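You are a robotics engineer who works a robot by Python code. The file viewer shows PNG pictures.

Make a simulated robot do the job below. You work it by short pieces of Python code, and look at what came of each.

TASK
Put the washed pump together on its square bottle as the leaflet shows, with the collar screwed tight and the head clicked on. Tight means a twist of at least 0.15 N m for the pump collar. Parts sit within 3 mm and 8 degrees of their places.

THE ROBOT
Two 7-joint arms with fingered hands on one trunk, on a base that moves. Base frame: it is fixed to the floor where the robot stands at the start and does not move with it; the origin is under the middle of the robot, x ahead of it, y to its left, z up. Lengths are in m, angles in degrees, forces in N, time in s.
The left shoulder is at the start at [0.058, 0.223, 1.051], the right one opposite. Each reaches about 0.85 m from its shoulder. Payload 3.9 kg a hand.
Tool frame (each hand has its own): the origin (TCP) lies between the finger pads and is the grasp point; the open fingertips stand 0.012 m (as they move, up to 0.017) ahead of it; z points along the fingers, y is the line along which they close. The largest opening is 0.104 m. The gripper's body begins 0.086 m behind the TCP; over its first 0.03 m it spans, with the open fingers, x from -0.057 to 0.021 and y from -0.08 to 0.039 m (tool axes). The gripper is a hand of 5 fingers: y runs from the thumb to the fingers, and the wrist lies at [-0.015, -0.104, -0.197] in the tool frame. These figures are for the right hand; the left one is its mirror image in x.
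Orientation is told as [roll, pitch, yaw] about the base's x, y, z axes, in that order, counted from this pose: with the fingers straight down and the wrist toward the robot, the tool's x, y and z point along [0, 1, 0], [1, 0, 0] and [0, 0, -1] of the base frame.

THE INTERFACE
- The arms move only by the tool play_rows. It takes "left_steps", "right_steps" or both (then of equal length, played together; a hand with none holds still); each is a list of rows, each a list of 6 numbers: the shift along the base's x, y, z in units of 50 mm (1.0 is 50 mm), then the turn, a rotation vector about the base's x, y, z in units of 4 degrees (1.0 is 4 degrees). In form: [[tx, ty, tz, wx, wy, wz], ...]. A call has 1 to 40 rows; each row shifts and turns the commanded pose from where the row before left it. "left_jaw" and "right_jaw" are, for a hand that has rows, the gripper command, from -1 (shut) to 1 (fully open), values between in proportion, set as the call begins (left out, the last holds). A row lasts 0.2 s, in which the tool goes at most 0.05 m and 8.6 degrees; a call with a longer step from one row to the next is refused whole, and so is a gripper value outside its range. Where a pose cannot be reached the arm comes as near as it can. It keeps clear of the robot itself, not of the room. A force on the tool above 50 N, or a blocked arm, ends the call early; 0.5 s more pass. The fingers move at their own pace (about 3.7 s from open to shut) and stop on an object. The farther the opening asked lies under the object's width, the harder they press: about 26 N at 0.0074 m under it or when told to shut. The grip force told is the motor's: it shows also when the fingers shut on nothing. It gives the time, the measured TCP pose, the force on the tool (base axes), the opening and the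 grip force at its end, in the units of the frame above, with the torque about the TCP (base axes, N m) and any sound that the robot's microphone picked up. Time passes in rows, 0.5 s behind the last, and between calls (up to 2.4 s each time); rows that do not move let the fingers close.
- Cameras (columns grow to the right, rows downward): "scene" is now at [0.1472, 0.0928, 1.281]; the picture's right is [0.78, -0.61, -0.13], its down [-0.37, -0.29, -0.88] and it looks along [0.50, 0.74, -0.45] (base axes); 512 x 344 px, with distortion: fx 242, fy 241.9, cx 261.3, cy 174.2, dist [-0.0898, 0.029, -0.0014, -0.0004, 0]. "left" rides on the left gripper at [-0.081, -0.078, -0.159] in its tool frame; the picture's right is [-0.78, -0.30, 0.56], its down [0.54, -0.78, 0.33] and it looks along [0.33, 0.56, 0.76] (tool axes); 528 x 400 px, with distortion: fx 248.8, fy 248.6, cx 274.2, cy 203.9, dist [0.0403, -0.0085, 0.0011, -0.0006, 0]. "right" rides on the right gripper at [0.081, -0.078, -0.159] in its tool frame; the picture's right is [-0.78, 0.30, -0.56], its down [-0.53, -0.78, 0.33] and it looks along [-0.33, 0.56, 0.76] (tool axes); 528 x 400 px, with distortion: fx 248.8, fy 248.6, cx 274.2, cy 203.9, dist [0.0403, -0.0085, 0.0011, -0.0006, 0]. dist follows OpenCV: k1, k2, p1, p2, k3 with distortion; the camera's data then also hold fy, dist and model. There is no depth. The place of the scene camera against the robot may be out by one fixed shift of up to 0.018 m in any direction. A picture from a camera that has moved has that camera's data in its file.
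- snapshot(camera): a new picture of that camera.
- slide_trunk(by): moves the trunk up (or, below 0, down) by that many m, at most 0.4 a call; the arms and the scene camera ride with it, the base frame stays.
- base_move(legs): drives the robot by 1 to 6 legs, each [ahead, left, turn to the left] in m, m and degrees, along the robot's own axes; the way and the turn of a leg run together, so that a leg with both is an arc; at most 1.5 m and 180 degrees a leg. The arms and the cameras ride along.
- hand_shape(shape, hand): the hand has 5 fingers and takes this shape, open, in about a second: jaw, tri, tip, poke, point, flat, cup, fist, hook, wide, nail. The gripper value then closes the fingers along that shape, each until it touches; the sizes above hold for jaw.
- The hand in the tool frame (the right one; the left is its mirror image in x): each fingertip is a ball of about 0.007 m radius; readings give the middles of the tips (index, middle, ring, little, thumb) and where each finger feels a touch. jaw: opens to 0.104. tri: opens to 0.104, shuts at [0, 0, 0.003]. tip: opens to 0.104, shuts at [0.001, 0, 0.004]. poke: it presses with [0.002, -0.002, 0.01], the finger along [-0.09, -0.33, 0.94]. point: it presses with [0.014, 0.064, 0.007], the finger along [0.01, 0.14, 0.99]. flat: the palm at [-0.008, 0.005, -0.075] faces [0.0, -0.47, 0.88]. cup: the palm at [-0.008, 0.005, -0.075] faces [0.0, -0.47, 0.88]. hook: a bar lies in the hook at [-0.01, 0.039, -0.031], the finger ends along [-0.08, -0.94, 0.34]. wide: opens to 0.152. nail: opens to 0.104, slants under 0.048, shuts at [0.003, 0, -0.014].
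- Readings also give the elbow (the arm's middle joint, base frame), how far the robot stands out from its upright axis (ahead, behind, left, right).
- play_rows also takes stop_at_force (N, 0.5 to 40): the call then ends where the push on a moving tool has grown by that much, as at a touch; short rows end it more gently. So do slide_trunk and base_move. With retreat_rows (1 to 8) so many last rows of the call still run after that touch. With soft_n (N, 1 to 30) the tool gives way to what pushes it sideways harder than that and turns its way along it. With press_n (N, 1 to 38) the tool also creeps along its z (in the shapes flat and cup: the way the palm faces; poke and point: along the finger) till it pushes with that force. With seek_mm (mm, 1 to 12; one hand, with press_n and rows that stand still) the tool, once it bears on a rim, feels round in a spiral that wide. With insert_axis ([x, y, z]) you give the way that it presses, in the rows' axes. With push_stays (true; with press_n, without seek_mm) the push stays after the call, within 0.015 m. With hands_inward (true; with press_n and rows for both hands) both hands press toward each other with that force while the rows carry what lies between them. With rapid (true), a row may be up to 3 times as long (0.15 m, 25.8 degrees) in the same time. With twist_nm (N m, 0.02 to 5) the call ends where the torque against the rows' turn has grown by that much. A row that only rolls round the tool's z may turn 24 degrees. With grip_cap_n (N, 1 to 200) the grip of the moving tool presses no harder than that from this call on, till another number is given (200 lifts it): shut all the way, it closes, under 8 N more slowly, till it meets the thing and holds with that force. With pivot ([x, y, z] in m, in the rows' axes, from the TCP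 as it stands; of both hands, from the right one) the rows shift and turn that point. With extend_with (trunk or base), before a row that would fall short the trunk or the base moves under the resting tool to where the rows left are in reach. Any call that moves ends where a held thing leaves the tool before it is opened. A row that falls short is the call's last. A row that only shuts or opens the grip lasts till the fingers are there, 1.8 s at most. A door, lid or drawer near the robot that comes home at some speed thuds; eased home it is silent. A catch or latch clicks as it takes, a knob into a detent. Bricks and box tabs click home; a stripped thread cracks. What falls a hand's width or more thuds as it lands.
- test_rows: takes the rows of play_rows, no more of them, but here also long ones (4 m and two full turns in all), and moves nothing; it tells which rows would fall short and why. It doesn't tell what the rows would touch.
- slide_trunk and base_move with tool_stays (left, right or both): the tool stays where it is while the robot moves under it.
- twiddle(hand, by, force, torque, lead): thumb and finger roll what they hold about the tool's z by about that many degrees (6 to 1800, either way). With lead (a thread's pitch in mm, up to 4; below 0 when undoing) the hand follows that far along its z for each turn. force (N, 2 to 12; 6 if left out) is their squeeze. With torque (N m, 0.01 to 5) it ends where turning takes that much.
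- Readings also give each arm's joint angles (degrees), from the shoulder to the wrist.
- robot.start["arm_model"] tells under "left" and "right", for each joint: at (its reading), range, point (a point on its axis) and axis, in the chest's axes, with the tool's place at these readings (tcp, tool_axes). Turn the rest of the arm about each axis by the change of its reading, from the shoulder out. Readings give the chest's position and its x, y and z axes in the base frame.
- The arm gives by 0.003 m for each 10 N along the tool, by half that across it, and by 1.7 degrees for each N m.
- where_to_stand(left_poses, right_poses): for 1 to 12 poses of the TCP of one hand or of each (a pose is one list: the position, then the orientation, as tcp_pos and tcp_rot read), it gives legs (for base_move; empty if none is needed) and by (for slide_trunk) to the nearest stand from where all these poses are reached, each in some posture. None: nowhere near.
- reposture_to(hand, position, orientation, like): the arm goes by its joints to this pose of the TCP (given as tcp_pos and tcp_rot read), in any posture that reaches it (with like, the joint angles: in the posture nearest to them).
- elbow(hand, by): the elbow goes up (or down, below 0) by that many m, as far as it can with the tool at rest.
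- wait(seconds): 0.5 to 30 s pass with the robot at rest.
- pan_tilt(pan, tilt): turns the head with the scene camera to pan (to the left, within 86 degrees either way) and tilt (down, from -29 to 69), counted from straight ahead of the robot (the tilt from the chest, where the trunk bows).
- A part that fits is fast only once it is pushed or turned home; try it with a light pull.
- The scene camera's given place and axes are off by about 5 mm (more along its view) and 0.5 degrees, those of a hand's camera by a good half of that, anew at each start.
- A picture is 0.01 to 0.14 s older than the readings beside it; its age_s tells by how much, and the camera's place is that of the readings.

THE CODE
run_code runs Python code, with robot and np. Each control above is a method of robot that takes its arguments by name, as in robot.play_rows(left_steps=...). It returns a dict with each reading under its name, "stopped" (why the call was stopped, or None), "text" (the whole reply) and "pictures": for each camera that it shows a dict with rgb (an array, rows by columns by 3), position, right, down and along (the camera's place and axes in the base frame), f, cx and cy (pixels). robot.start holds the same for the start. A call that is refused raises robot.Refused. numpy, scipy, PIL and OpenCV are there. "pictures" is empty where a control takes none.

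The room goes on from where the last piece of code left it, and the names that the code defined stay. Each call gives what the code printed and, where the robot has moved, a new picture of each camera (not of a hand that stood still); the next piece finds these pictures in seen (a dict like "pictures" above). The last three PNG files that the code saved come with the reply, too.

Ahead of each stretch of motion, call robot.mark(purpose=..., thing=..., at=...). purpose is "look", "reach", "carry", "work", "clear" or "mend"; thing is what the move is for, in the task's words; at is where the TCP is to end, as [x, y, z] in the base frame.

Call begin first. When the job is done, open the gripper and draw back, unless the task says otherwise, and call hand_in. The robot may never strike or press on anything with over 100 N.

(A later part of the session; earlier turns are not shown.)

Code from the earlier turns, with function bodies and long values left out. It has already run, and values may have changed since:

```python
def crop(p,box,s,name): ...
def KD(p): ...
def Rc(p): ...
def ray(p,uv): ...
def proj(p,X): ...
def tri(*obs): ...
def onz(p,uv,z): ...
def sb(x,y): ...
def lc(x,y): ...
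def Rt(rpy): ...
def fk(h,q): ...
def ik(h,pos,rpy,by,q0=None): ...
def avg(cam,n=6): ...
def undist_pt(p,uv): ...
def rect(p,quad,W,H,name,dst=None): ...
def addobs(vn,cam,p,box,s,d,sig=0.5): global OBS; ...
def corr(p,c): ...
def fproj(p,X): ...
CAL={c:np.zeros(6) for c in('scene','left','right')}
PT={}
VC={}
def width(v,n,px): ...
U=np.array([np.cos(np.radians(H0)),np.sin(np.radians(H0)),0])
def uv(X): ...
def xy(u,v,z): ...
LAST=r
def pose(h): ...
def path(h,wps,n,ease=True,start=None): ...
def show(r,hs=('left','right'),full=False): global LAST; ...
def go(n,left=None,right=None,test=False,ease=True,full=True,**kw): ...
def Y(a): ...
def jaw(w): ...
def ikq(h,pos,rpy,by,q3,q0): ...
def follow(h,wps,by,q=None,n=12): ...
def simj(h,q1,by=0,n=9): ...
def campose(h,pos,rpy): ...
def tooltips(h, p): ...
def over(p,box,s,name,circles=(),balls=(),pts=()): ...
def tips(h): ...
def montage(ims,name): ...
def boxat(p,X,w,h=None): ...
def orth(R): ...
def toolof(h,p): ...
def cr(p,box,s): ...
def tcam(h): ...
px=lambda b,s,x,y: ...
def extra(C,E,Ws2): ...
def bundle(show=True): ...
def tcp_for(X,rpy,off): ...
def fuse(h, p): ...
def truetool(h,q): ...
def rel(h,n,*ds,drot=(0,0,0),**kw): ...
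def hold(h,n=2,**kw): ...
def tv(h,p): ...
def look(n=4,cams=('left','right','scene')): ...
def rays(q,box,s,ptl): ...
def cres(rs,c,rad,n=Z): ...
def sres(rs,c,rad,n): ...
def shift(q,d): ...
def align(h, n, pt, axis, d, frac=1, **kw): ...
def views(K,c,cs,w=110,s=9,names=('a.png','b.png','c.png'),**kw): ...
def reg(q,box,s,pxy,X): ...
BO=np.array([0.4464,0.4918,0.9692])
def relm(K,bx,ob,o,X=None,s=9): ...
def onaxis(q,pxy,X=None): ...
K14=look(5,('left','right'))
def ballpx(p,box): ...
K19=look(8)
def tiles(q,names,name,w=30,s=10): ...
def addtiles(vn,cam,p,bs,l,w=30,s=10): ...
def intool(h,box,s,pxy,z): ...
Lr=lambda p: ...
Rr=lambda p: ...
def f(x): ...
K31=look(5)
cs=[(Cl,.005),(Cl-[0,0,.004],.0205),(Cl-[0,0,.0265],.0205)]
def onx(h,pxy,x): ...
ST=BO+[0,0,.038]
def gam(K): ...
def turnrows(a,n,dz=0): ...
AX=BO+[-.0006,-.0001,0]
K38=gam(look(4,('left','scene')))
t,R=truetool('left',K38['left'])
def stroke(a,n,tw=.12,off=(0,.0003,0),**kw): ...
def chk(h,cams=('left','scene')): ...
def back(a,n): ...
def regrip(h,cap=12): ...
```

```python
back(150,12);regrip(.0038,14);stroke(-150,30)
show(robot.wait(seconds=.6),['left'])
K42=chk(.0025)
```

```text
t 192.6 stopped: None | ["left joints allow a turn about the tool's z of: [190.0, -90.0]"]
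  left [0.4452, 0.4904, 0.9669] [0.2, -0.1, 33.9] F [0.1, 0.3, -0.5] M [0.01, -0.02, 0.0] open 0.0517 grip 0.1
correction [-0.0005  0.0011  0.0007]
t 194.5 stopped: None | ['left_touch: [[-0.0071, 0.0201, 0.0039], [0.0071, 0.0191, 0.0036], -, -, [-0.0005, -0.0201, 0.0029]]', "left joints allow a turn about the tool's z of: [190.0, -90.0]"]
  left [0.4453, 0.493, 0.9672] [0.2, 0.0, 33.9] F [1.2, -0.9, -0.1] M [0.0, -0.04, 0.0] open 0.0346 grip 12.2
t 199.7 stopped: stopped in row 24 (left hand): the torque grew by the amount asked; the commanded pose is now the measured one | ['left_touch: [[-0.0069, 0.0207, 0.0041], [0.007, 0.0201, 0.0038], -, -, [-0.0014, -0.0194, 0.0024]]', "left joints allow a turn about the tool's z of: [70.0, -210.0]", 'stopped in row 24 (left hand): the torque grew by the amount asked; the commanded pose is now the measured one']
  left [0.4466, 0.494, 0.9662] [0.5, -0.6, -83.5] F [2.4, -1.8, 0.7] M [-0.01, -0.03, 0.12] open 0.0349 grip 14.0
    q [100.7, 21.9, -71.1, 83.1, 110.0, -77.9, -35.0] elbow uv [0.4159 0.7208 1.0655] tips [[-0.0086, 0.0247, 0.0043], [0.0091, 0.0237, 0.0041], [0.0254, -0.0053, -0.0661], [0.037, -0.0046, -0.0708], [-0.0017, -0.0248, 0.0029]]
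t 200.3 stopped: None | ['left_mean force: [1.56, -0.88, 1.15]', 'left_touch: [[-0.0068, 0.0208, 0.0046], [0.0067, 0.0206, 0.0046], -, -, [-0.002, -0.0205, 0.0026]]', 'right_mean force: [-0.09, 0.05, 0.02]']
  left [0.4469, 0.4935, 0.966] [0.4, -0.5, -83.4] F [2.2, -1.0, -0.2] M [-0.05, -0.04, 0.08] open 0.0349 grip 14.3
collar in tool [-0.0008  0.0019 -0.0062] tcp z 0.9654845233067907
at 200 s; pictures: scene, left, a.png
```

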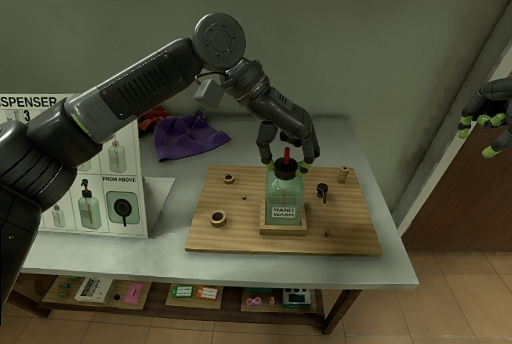

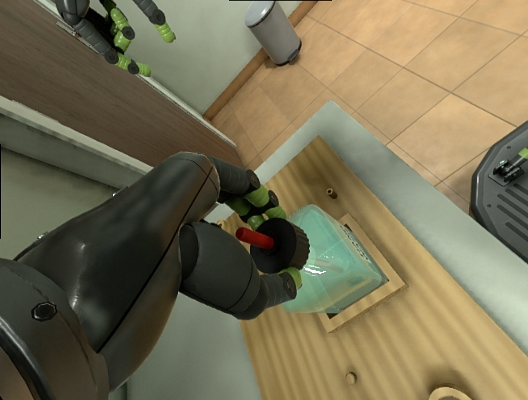

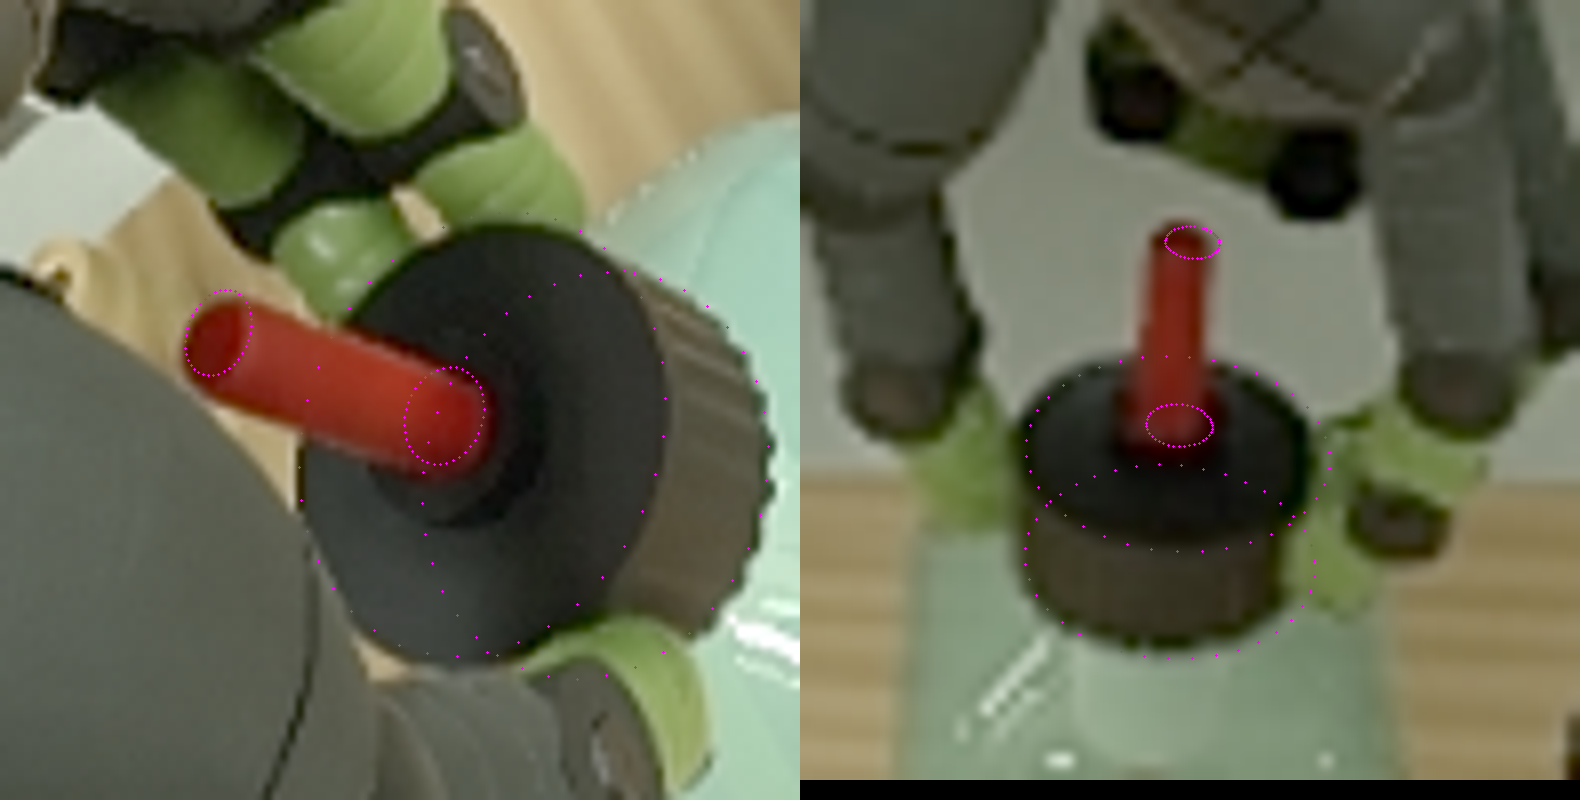

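```python
show(robot.play_rows(left_steps=[[0,0,0,0,0,-1.5/4]]*22,twist_nm=.16,left_jaw=-1,grip_cap_n=18),['left'],True)
ms=[robot.wait(seconds=.5)['left_moment'] for _ in range(3)];print(ms)
K43=chk(.0025)
crop(K43['scene'],(245,135,330,245),8,'b.png')
```

```text
t 201.8 stopped: stopped in row 4 (left hand): the torque grew by the amount asked; the commanded pose is now the measured one | ['left_touch: [[-0.007, 0.0199, 0.0038], [0.0077, 0.0198, 0.0038], -, -, [-0.0026, -0.0196, 0.003]]', "left joints allow a turn about the tool's z of: [70.0, -210.0]", 'stopped in row 4 (left hand): the torque grew by the amount asked; the commanded pose is now the measured one']
  left [0.447, 0.4916, 0.9648] [0.6, -0.5, -88.2] F [-0.2, -1.9, 0.5] M [-0.05, -0.04, 0.22] open 0.0338 grip 17.7
    q [100.3, 20.4, -70.3, 80.5, 111.4, -80.7, -40.3] elbow uv [0.4217 0.7073 1.0638] tips [[-0.0083, 0.0244, 0.0033], [0.0087, 0.0229, 0.0044], [0.0254, -0.0053, -0.0661], [0.037, -0.0046, -0.0708], [-0.0017, -0.0248, 0.0029]]
[[-0.02, 0.01, 0.2], [-0.05, -0.02, 0.23], [-0.06, 0.03, 0.27]]
collar in tool [-0.0013  0.0006 -0.0062] tcp z 0.9655413995448803
at 203 s; pictures: scene, left, a.png, b.png
```

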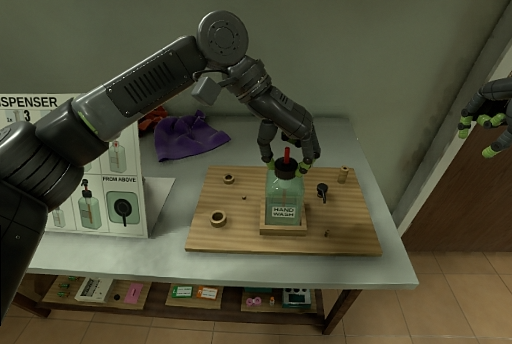

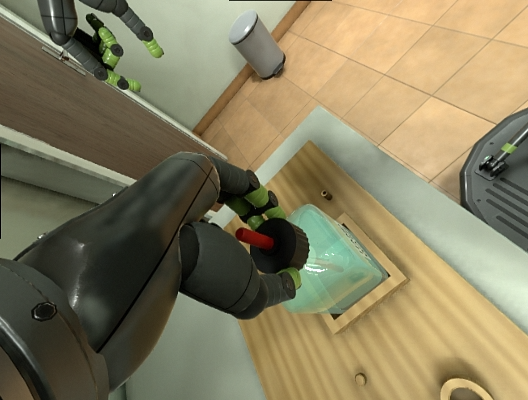

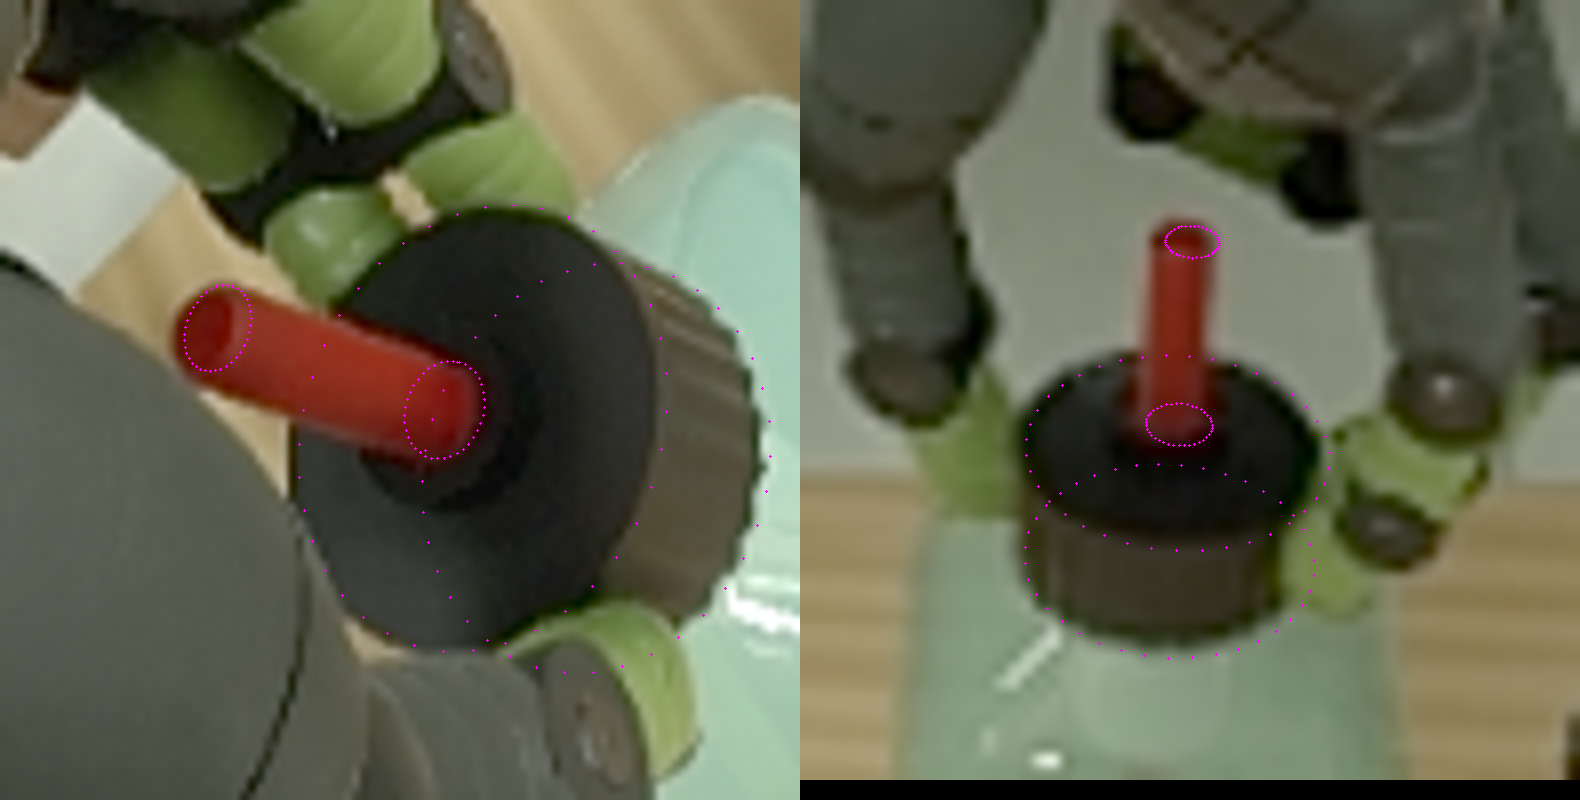

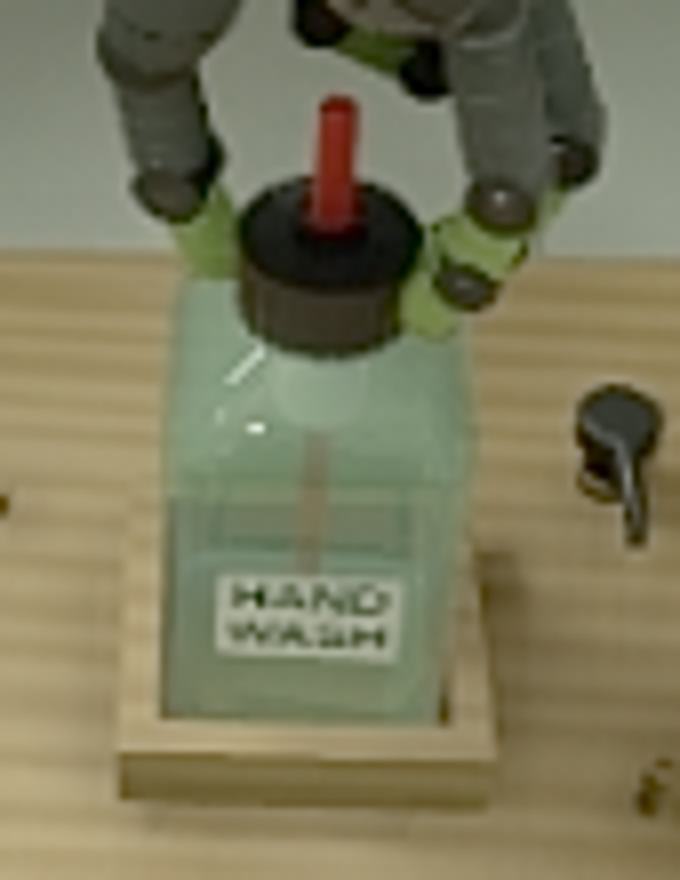

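```python
Hd=PT['head']
def gg(q): q=dict(q);q['rgb']=255*(np.asarray(q['rgb'])/255)**.6;return q
HV={'l31':gg(K31['left']),'l38':K38['left'],'r8':gg(VC['r8']),'rp':gg(corr(fuse('right',avg('right',5)),CAL['right'])),'r19':gg(K19['right']),'r14':gg(K14['right'])}
hb={k:boxat(q,Hd-.012*U-[0,0,.01],84) for k,q in HV.items()}
ims=[over(q,hb[k],6,None,circles=[(Hd,.012),(Hd-[0,0,.008],.012),(Hd-[0,0,.0285],.008)],pts=[Hd-.045*U-[0,0,.008]]) for k,q in HV.items()]
montage(ims[:3],'a.png');montage(ims[3:],'b.png')
```

```text
at 203 s; pictures: a.png, b.png
```

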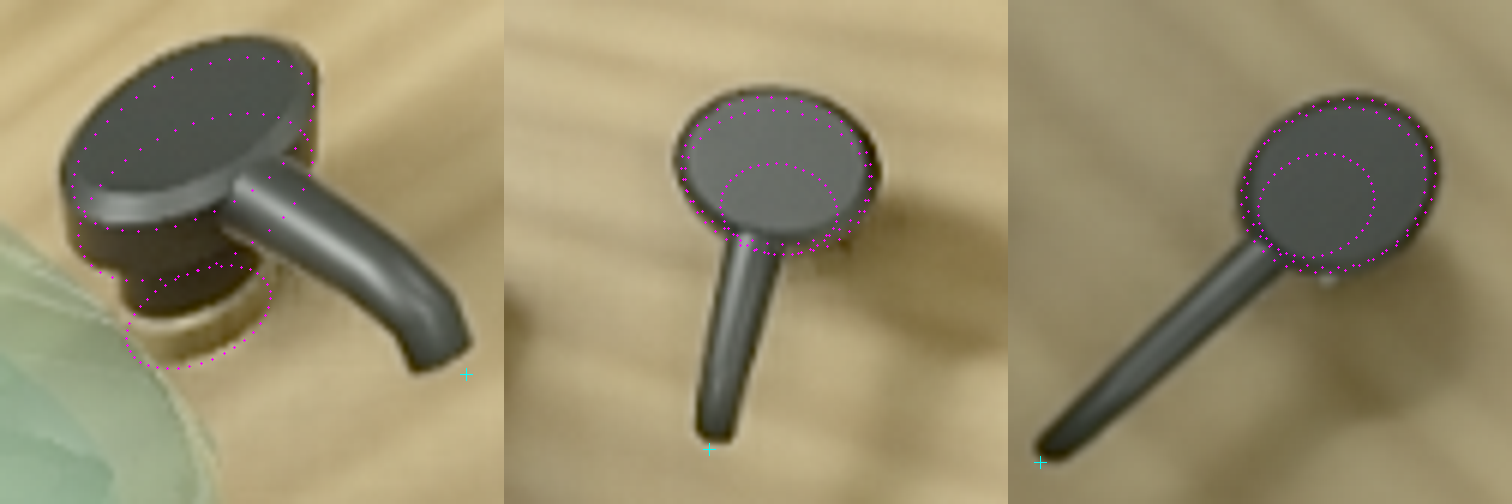

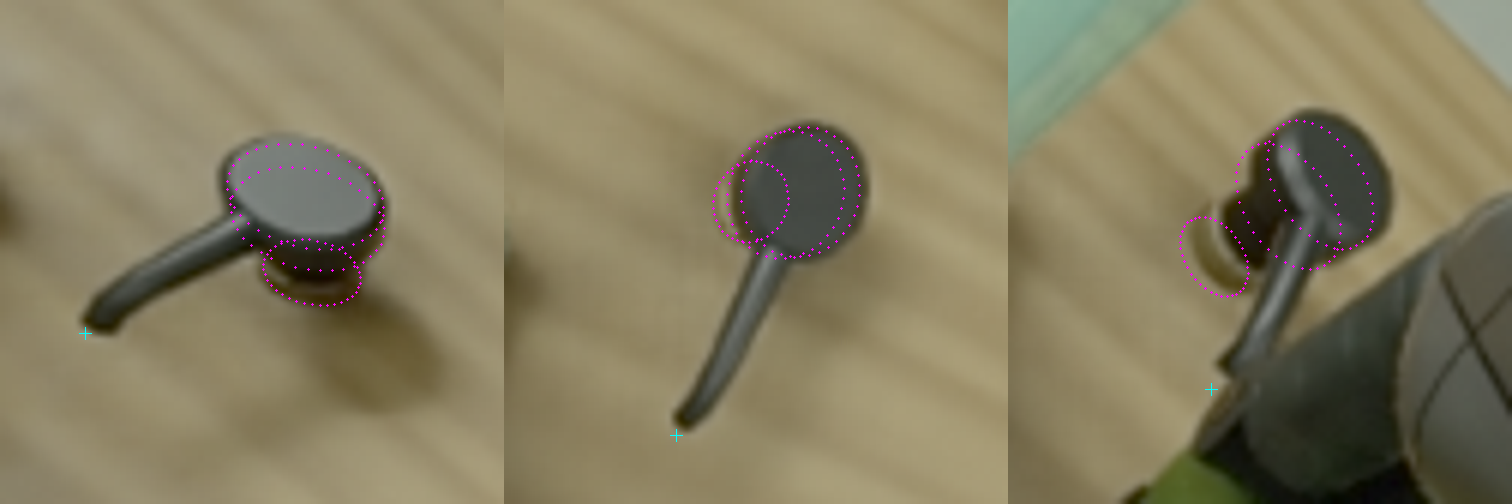

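```python
Hd=PT['head']+[0,0,.002]
for a in (45,52,60):
    print(a,robot.test_rows(right_steps=path('right',[(Hd+[0,-.02,.09],Y(a-10)),(Hd+[0,0,.028],Y(a)),(Hd,Y(a)),(Hd+[0,0,.06],Y(a)),(Hd+[-.01,.005,.18],Y(a-5)),(AX+[0,0,.075],Y(a)),(AX+[0,0,.03],Y(a))],40))['text'].split('\n')[0])
    print(ikq('right',Hd,Y(a),0,-85,[104,42,-82,91,-107,71,-144]))
```

```text
45 every row is in reach
(array([  95.,   42.,  -85.,   97., -100.,   56., -168.]), 0.0, array([ 0.37, -0.04,  1.03]))
52 right hand would fall short: row 19, 20 (row 19: joint 7 at its end (1 is at the shoulder); short by 0.021 m and 4.0 degrees; another posture of the arm reaches the last pose; with extend_with the robot looks for a place from which the rows are in reach)
(array([  95.,   42.,  -85.,   95.,  -94.,   55., -180.]), 0.0, array([ 0.37, -0.04,  1.03]))
60 right hand would fall short: row 16, 17, 18, 19, 20, 24 (row 16: joint 7 at its end (1 is at the shoulder); short by 0.006 m and 2.0 degrees; another posture of the arm reaches the last pose; with extend_with the robot looks for a place from which the rows are in reach)
(array([  95.,   41.,  -85.,   91.,  -86.,   56., -193.]), 0.0, array([ 0.37, -0.04,  1.03]))
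at 203 s; pictures: scene
```

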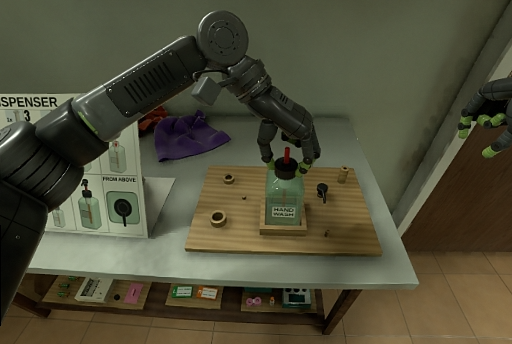

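```python
OBSL2=xy(.505,.57,1.055);print(fproj(campose('left',OBSL2,Y(-30)),[BO,ST,ST+[0,0,.035]]))
robot.mark(purpose="clear",thing="pump collar",at=OBSL2.tolist())
p,e=pose('left')
L=[[0]*6]*3+path('left',[(p+[0,0,.02],e+[0,0,5]),(p+[0,.003,.058],Y(-70)),(xy(.535,.46,1.048),Y(-42)),(OBSL2,Y(-30))],17)
show(robot.play_rows(left_steps=L,left_jaw=jaw(.062)),['left'])
robot.mark(purpose="reach",thing="pump head",at=(Hd-[0,0,.002]).tolist())
go(14,right=[(Hd+[0,-.025,.085],Y(34)),(Hd+[0,0,.026],Y(44))],right_jaw=jaw(.038));show(robot.wait(seconds=.5),[])
K44=gam(look(5));cs=[(Hd,.011),(Hd-[0,0,.002],.0125),(AX+[0,0,.0378],.0035),(AX+[0,0,.0025],.0208)]
over(K44['right'],boxat(K44['right'],Hd,110),9,'a.png',circles=cs,balls=[(t,.007) for t in tips('right')]);print(boxat(K44['right'],Hd,110))
over(K44['left'],(330,0,490,200),5,'b.png',circles=cs)
over(K44['scene'],(245,130,355,240),9,'c.png',circles=cs);
```

```text
[[384.6214  89.6254]
 [376.2866  63.958 ]
 [366.7419  34.2591]]
Traceback (most recent call last):
  File "code70", line 6, in <module>
    show(robot.play_rows(left_steps=L,left_jaw=jaw(.062)),['left'])
         ~~~~~~~~~~~~~~~^^^^^^^^^^^^^^^^^^^^^^^^^^^^^^^^^
Refused: row 8 steps farther than a row can; nothing moved
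at 203 s; pictures: scene
```

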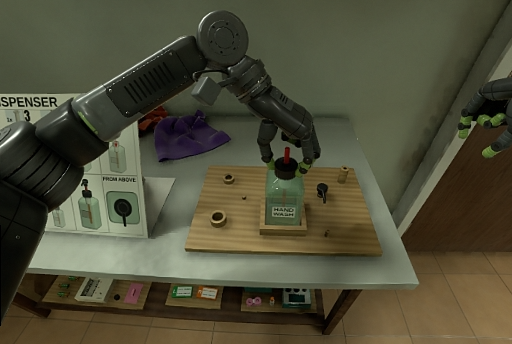

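```python
L=[[0]*6]*3+path('left',[(p+[0,0,.02],e+[0,0,5]),(p+[0,.003,.058],Y(-76)),(xy(.535,.46,1.048),Y(-48)),(OBSL2,Y(-30))],21)+[[0]*6]*2
Rr_=[[0]*6]*10+path('right',[(Hd+[0,-.025,.085],Y(34)),(Hd+[0,0,.026],Y(44))],16)
print(np.linalg.norm(np.array(L)[:,3:],axis=1).max()*4,np.linalg.norm(np.array(Rr_)[:,3:],axis=1).max()*4)
robot.mark(purpose="clear",thing="pump collar",at=OBSL2.tolist())
show(robot.play_rows(left_steps=L[:3],left_jaw=jaw(.062)),['left'])
robot.mark(purpose="reach",thing="pump head",at=(Hd-[0,0,.002]).tolist())
show(robot.play_rows(left_steps=L[3:],right_steps=Rr_[3:],right_jaw=jaw(.04)),full=True);show(robot.wait(seconds=.5),[])
K44=gam(look(5));cs=[(Hd,.011),(Hd-[0,0,.002],.0125),(AX+[0,0,.0378],.0035),(AX+[0,0,.0025],.0208)]
over(K44['right'],boxat(K44['right'],Hd,110),9,'a.png',circles=cs,balls=[(t,.007) for t in tips('right')]);print(boxat(K44['right'],Hd,110))
over(K44['left'],(330,20,450,140),8,'b.png',circles=cs)
over(K44['scene'],(245,130,355,240),9,'c.png',circles=cs);
```

```text
6.156322790497588 3.076683501434621
t 205.4 stopped: None | ['left_mean force: [0.04, -0.52, -0.13]', 'right_mean force: [0.0, 0.05, 0.13]', "left joints allow a turn about the tool's z of: [70.0, -210.0]"]
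  left [0.4469, 0.4918, 0.9647] [0.6, -0.4, -88.5] F [-0.7, 0.7, 0.4] M [-0.01, 0.02, 0.0] open 0.0613 grip 0.0
t 211.1 stopped: None | ["left joints allow a turn about the tool's z of: [150.0, -170.0]", "right joints allow a turn about the tool's z of: [190.0, 0.0]"]
  left [0.3565, 0.6762, 1.0567] [0.2, -0.1, -16.6] F [0.0, -0.6, 0.3] M [0.02, 0.0, -0.02] open 0.0613 grip 0.0
    q [119.2, 56.4, -73.5, 114.8, 94.9, -83.0, 31.8] elbow uv [0.2893 0.8762 1.1239] tips [[-0.0091, 0.0376, 0.0039], [0.0092, 0.0383, 0.0035], [0.0253, -0.0066, -0.0556], [0.036, -0.0082, -0.0617], [0.0, -0.0389, 0.0023]]
  right [0.5367, 0.4176, 0.8713] [-0.2, 0.0, 57.5] F [-0.9, 0.5, -0.5] M [0.0, -0.01, 0.04] open 0.0365 grip 0.0
    q [95.2, 42.6, -80.6, 97.7, -100.2, 60.5, -167.5] elbow uv [ 0.3629 -0.0381  1.0356] tips [[0.0004, 0.0274, 0.0045], [-0.0083, -0.0046, -0.0483], [-0.0255, -0.0065, -0.0559], [-0.0364, -0.0075, -0.062], [0.0006, -0.0283, 0.0034]]
t 211.6 stopped: None | ['left_mean force: [0.17, 0.0, -0.39]', 'right_mean force: [0.21, 0.03, 0.08]']
(199, 205, 309, 315)
at 212 s; pictures: scene, right, left, a.png, b.png, c.png
```

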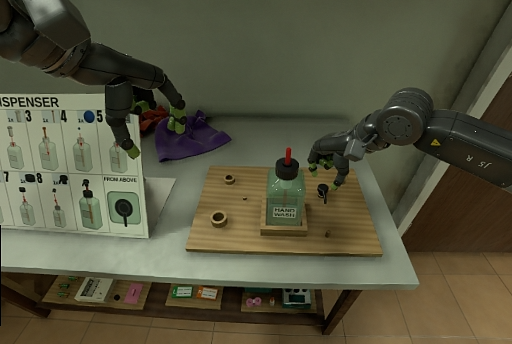

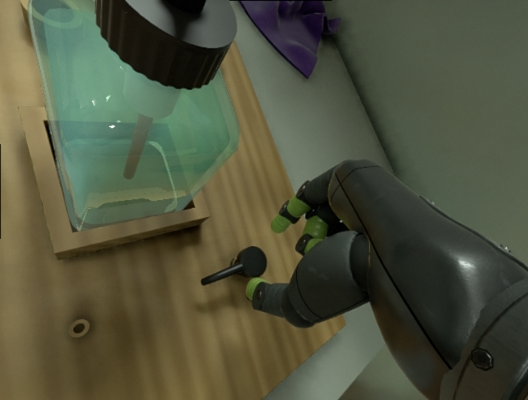

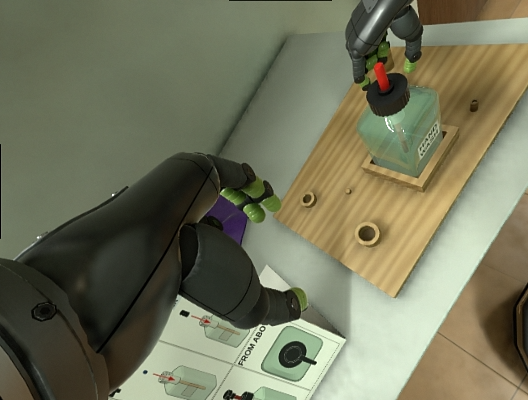

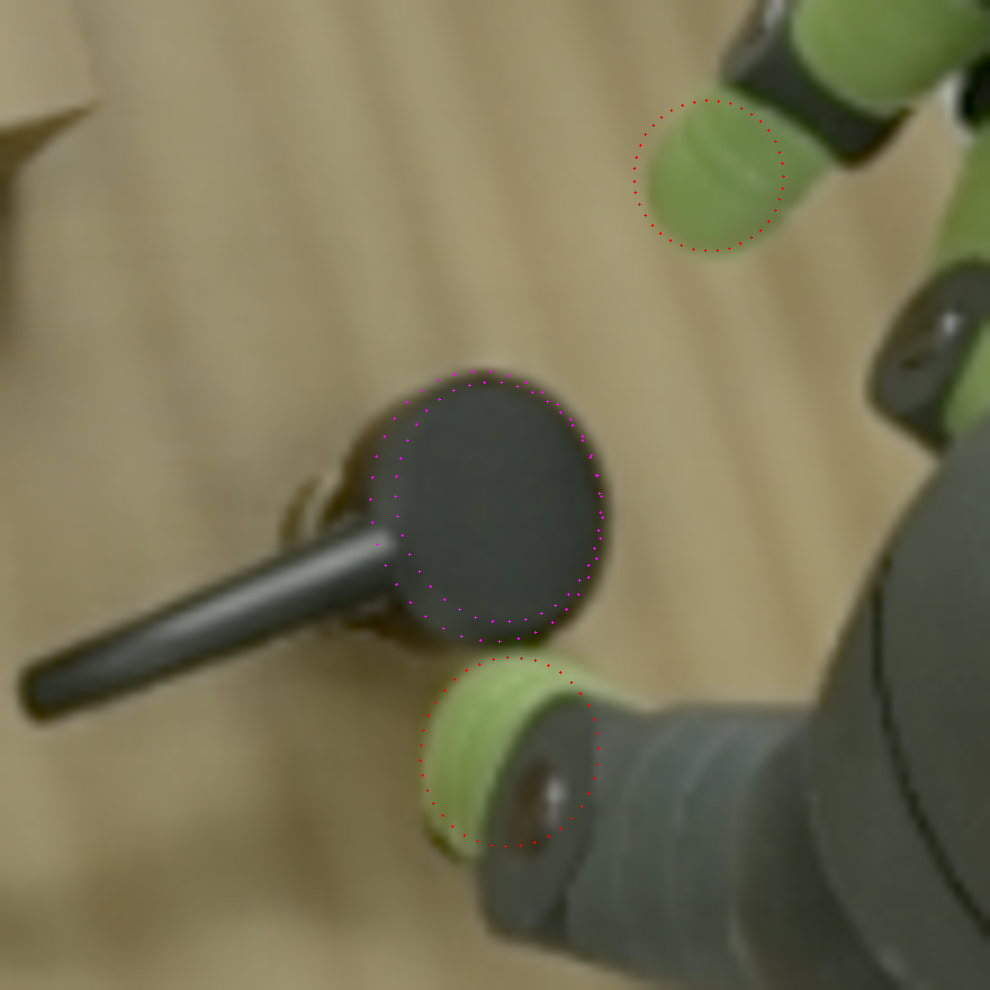

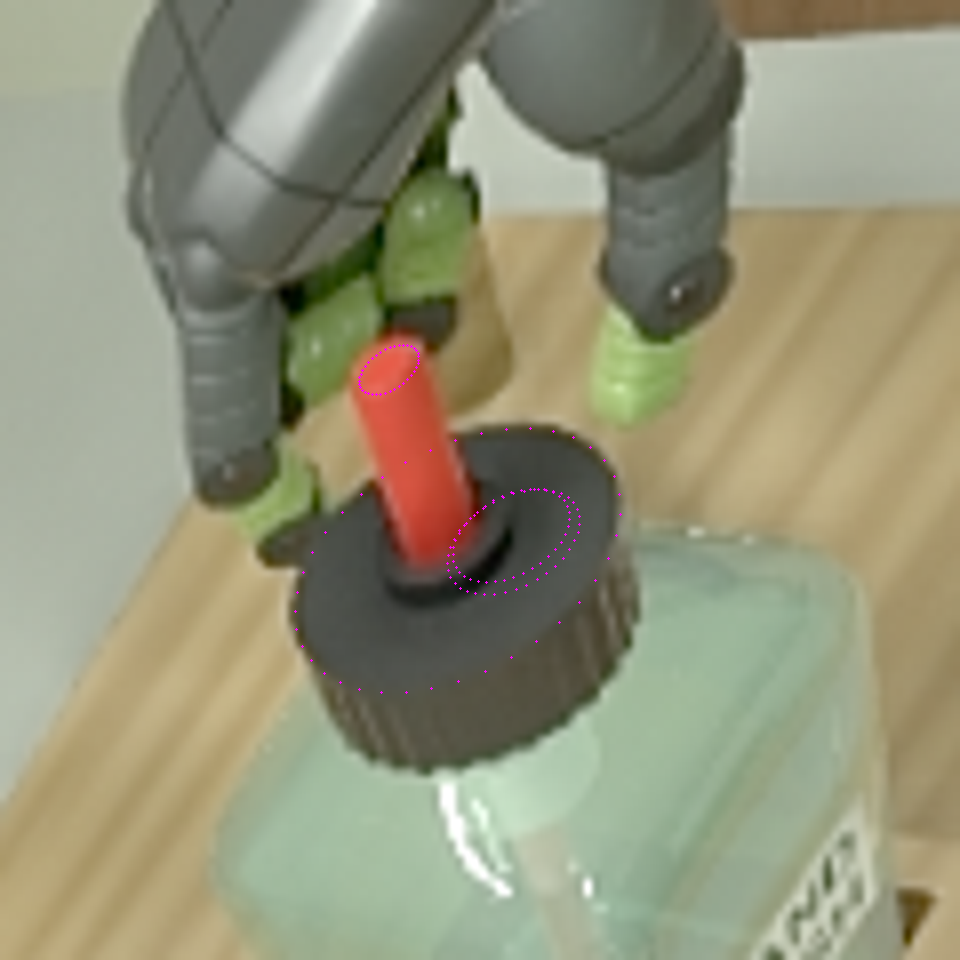

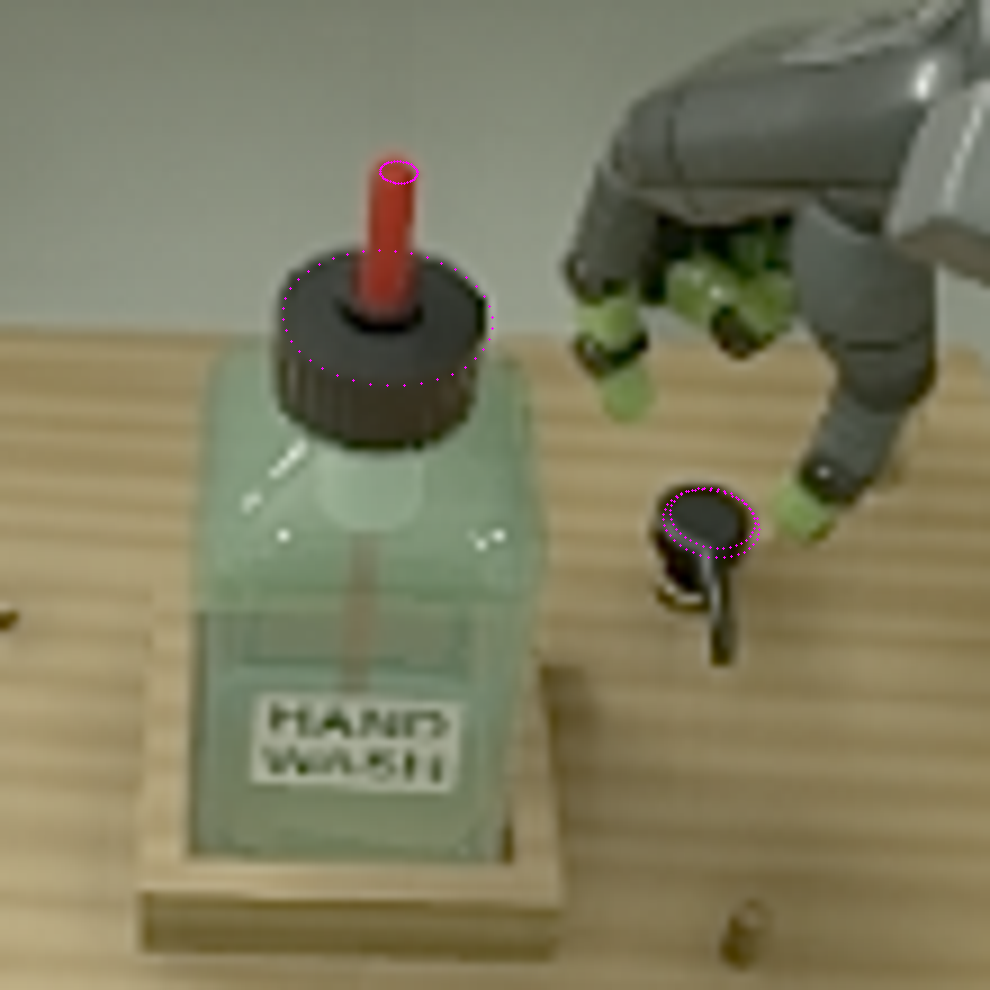

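```python
t,R=truetool('right',K44['right']);st=intool('right',(199,205),9,(502,505),t[2]-Hd[2]);print(st)
rel('right',7,R@(st-[.0003,-.0004,-.002]),full=False,stop_at_force=3);show(robot.wait(seconds=.5),[])
K45=gam(look(3,('right','scene')));q=tv('right',K45['right']);c=np.array([.0003,-.0004,-.002]);t,R=truetool('right',K45['right']);print((Hd-t)@R)
montage([over(q,boxat(q,c+[0,0,.01],100),8,None,circles=[(c,.011),(c+[0,0,.002],.0125)],balls=[(np.array(x),.007) for x in LAST['right_fingertips']]),over(K45['scene'],(295,155,355,215),12,None)],'a.png')
```

```text
[-0.0012 -0.0017  0.027 ]
t 213.5 stopped: None | ["right joints allow a turn about the tool's z of: [350.0, 0.0]"]
  right [0.537, 0.4144, 0.8419] [-0.2, 0.0, 57.5] F [0.3, 0.5, 0.5] M [0.0, -0.02, -0.02] open 0.0365 grip 0.0
t 214.0 stopped: None | ['left_mean force: [0.15, 0.15, -0.28]', 'right_mean force: [-0.23, -0.28, -0.23]']
[ 0.0003  0.0012 -0.0034]
at 214 s; pictures: scene, right, a.png
```

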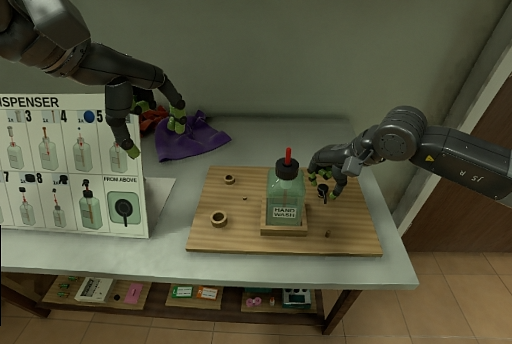

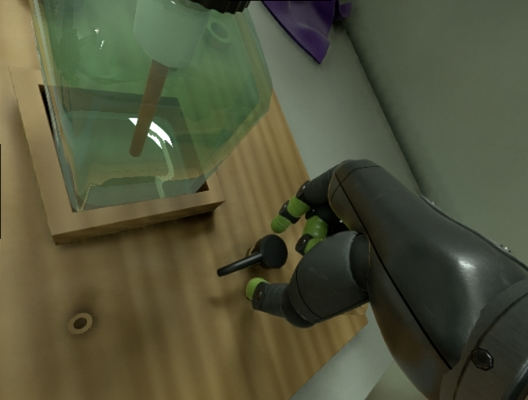

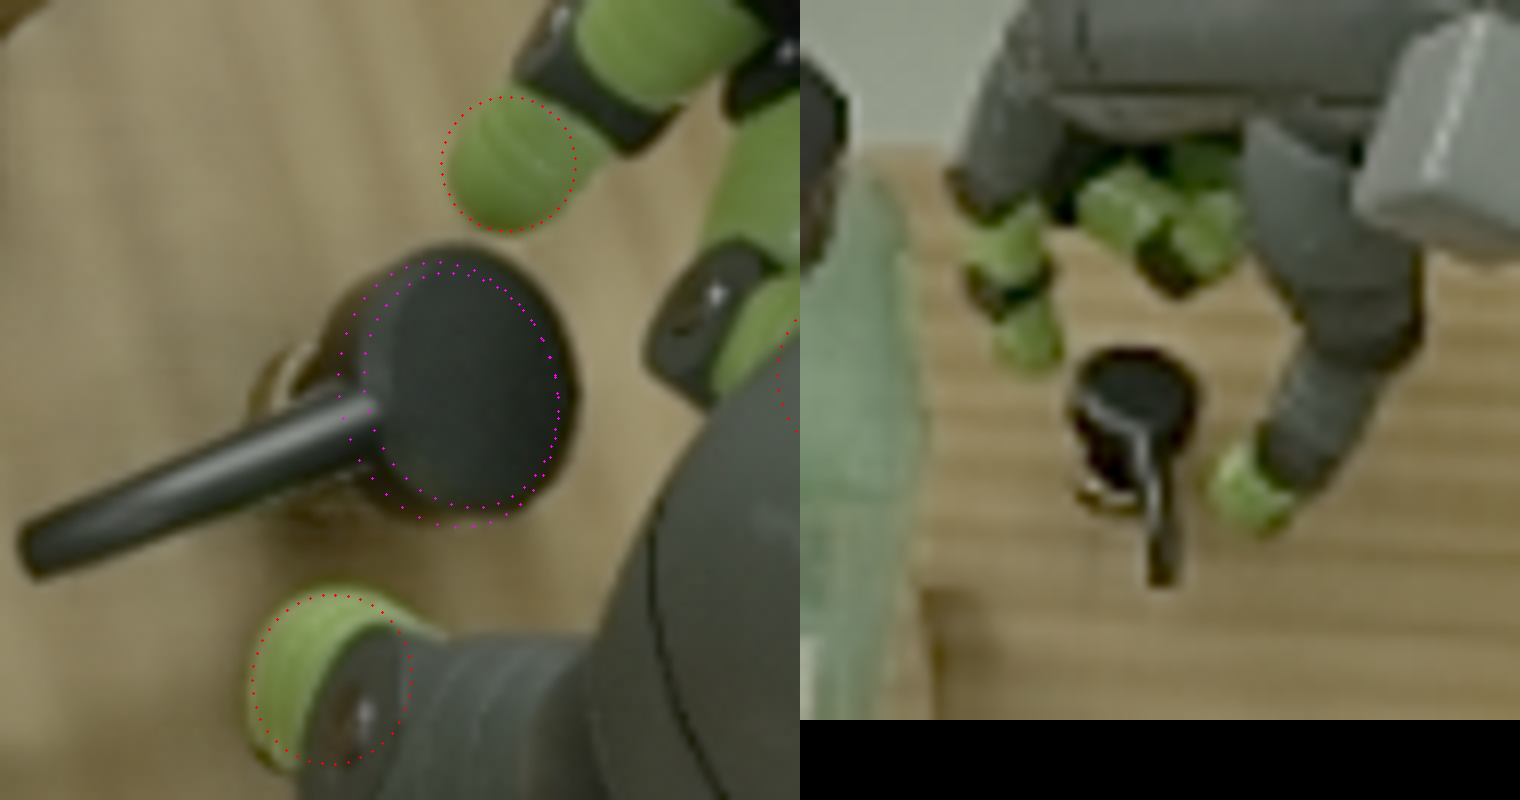

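```python
d=R@[-.0003,.001,-.0015]
show(robot.play_rows(right_steps=[list(d/.05)+[0,0,0]]+[[0]*6]*3,right_jaw=-1,grip_cap_n=7),['right'],True)
K46=gam(look(3,('right','scene')));q=tv('right',K46['right'])
montage([over(q,boxat(q,c+[0,0,.01],100),8,None,circles=[(c,.011),(c+[0,0,.002],.0125)],balls=[(np.array(x),.007) for x in LAST['right_fingertips']]),over(K46['scene'],(295,155,355,215),12,None)],'a.png')
```

```text
t 215.3 stopped: None | ['left_mean force: [-0.13, -0.02, -0.12]', 'right_mean force: [0.08, 0.33, 0.18]', 'right_touch: [[0.0006, 0.0127, 0.0041], -, -, -, [0.0007, -0.0125, 0.0025]]', "right joints allow a turn about the tool's z of: [350.0, 0.0]"]
  right [0.5381, 0.4146, 0.8449] [-0.2, 0.0, 57.5] F [-0.5, 0.4, 0.4] M [-0.03, -0.02, 0.02] open 0.0222 grip 7.4
    q [92.3, 43.1, -81.6, 97.9, -102.5, 57.7, -167.6] elbow uv [ 0.3608 -0.0409  1.021 ] tips [[0.0005, 0.0182, 0.0031], [-0.0092, -0.004, -0.0506], [-0.0249, -0.0072, -0.0576], [-0.0359, -0.0079, -0.0652], [0.0001, -0.0178, 0.0028]]
at 215 s; pictures: scene, right, a.png
```

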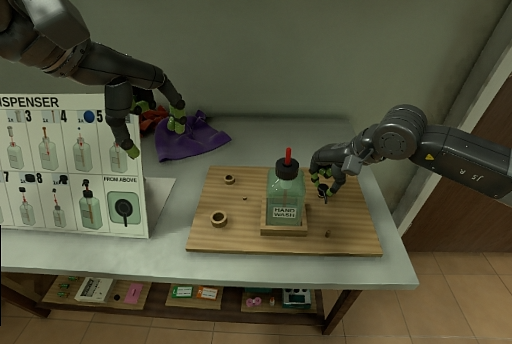

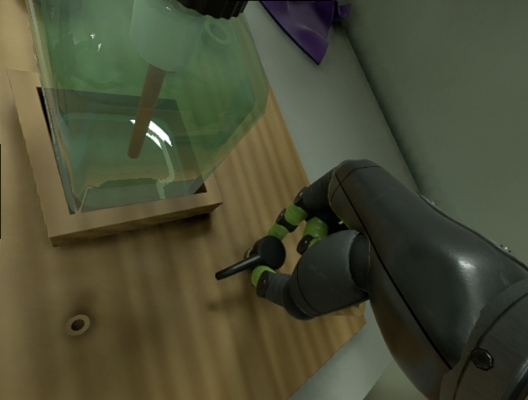

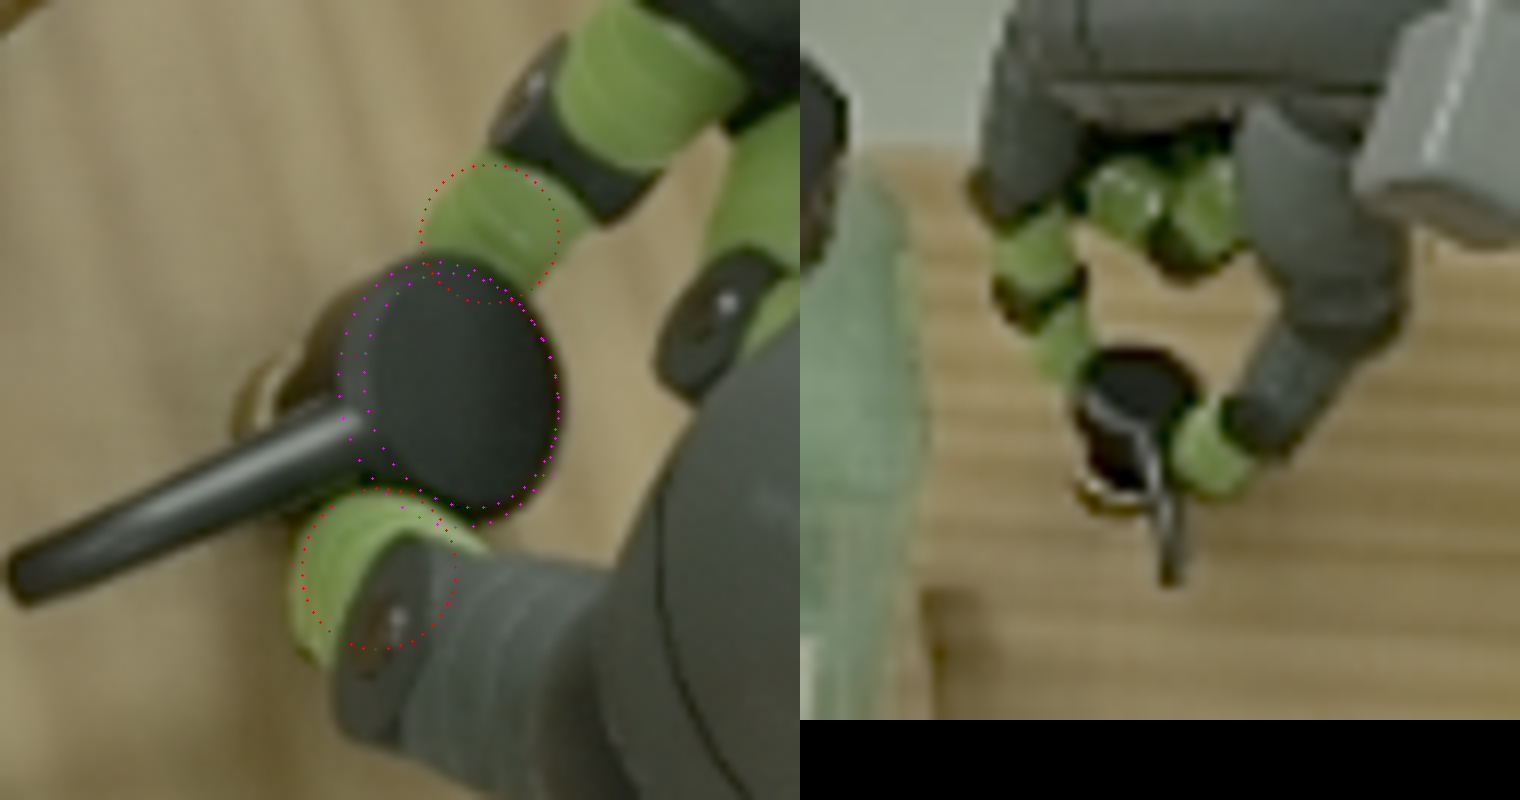

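```python
ST=AX+[0,0,.0378];p,e=pose('right');tg=ST+[0,0,.0225+.012]
robot.mark(purpose="carry",thing="pump head",at=(ST+[0,0,.012]).tolist())
w=[(p+[0,0,.015],e),(p+[0,0,.04],e),(p+[0,0,.12],Y(42)),(xy(.605,.297,1.032),Y(41)),(xy(.565,.352,1.046),Y(41)),(tg,Y(41))]
go(21,right=w);show(robot.wait(seconds=.5),[])
K47=gam(look(6));t,R=truetool('right',K47['right']);c=t+R@[.0003,0,-.002];b=t+R@[.0003,0,.0225];print(c-ST,b-ST)
bx=views(K47,ST+[-.008,0,.005],[(ST,.0035),(c,.011),(b,.0075),(AX+[0,0,.0025],.0208)],w=124,s=8,pts=[c-.043*U-[0,0,.01]]);print(bx)
```

```text
t 220.4 stopped: None | ['right_touch: [[0.0013, 0.0128, 0.0032], -, -, -, [0.0005, -0.0132, 0.0032]]', "right joints allow a turn about the tool's z of: [140.0, -20.0]"]
  right [0.4461, 0.4898, 1.0416] [0.1, 0.2, 54.9] F [0.4, 0.6, 0.1] M [-0.01, -0.01, 0.03] open 0.0208 grip 6.8
    q [114.9, 30.3, -74.7, 100.8, -92.0, 78.3, -147.0] elbow uv [0.3934 0.0192 1.1316] tips [[0.0005, 0.0182, 0.0031], [-0.0081, -0.0019, -0.0587], [-0.025, -0.004, -0.0651], [-0.0373, -0.0054, -0.0709], [0.0011, -0.0174, 0.0036]]
t 220.9 stopped: None | ['left_mean force: [0.32, -0.16, 0.19]', 'right_mean force: [-0.31, 0.1, -0.03]', 'right_touch: [[0.0003, 0.0132, 0.0038], -, -, -, [0.0011, -0.0124, 0.0029]]']
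[ 0.0007 -0.0018  0.0362] [ 0.0007 -0.0018  0.0117]
{'left': (322, 1, 446, 125), 'right': (181, 196, 305, 320), 'scene': (245, 105, 331, 191)}
at 221 s; pictures: scene, right, a.png, b.png, c.png
```

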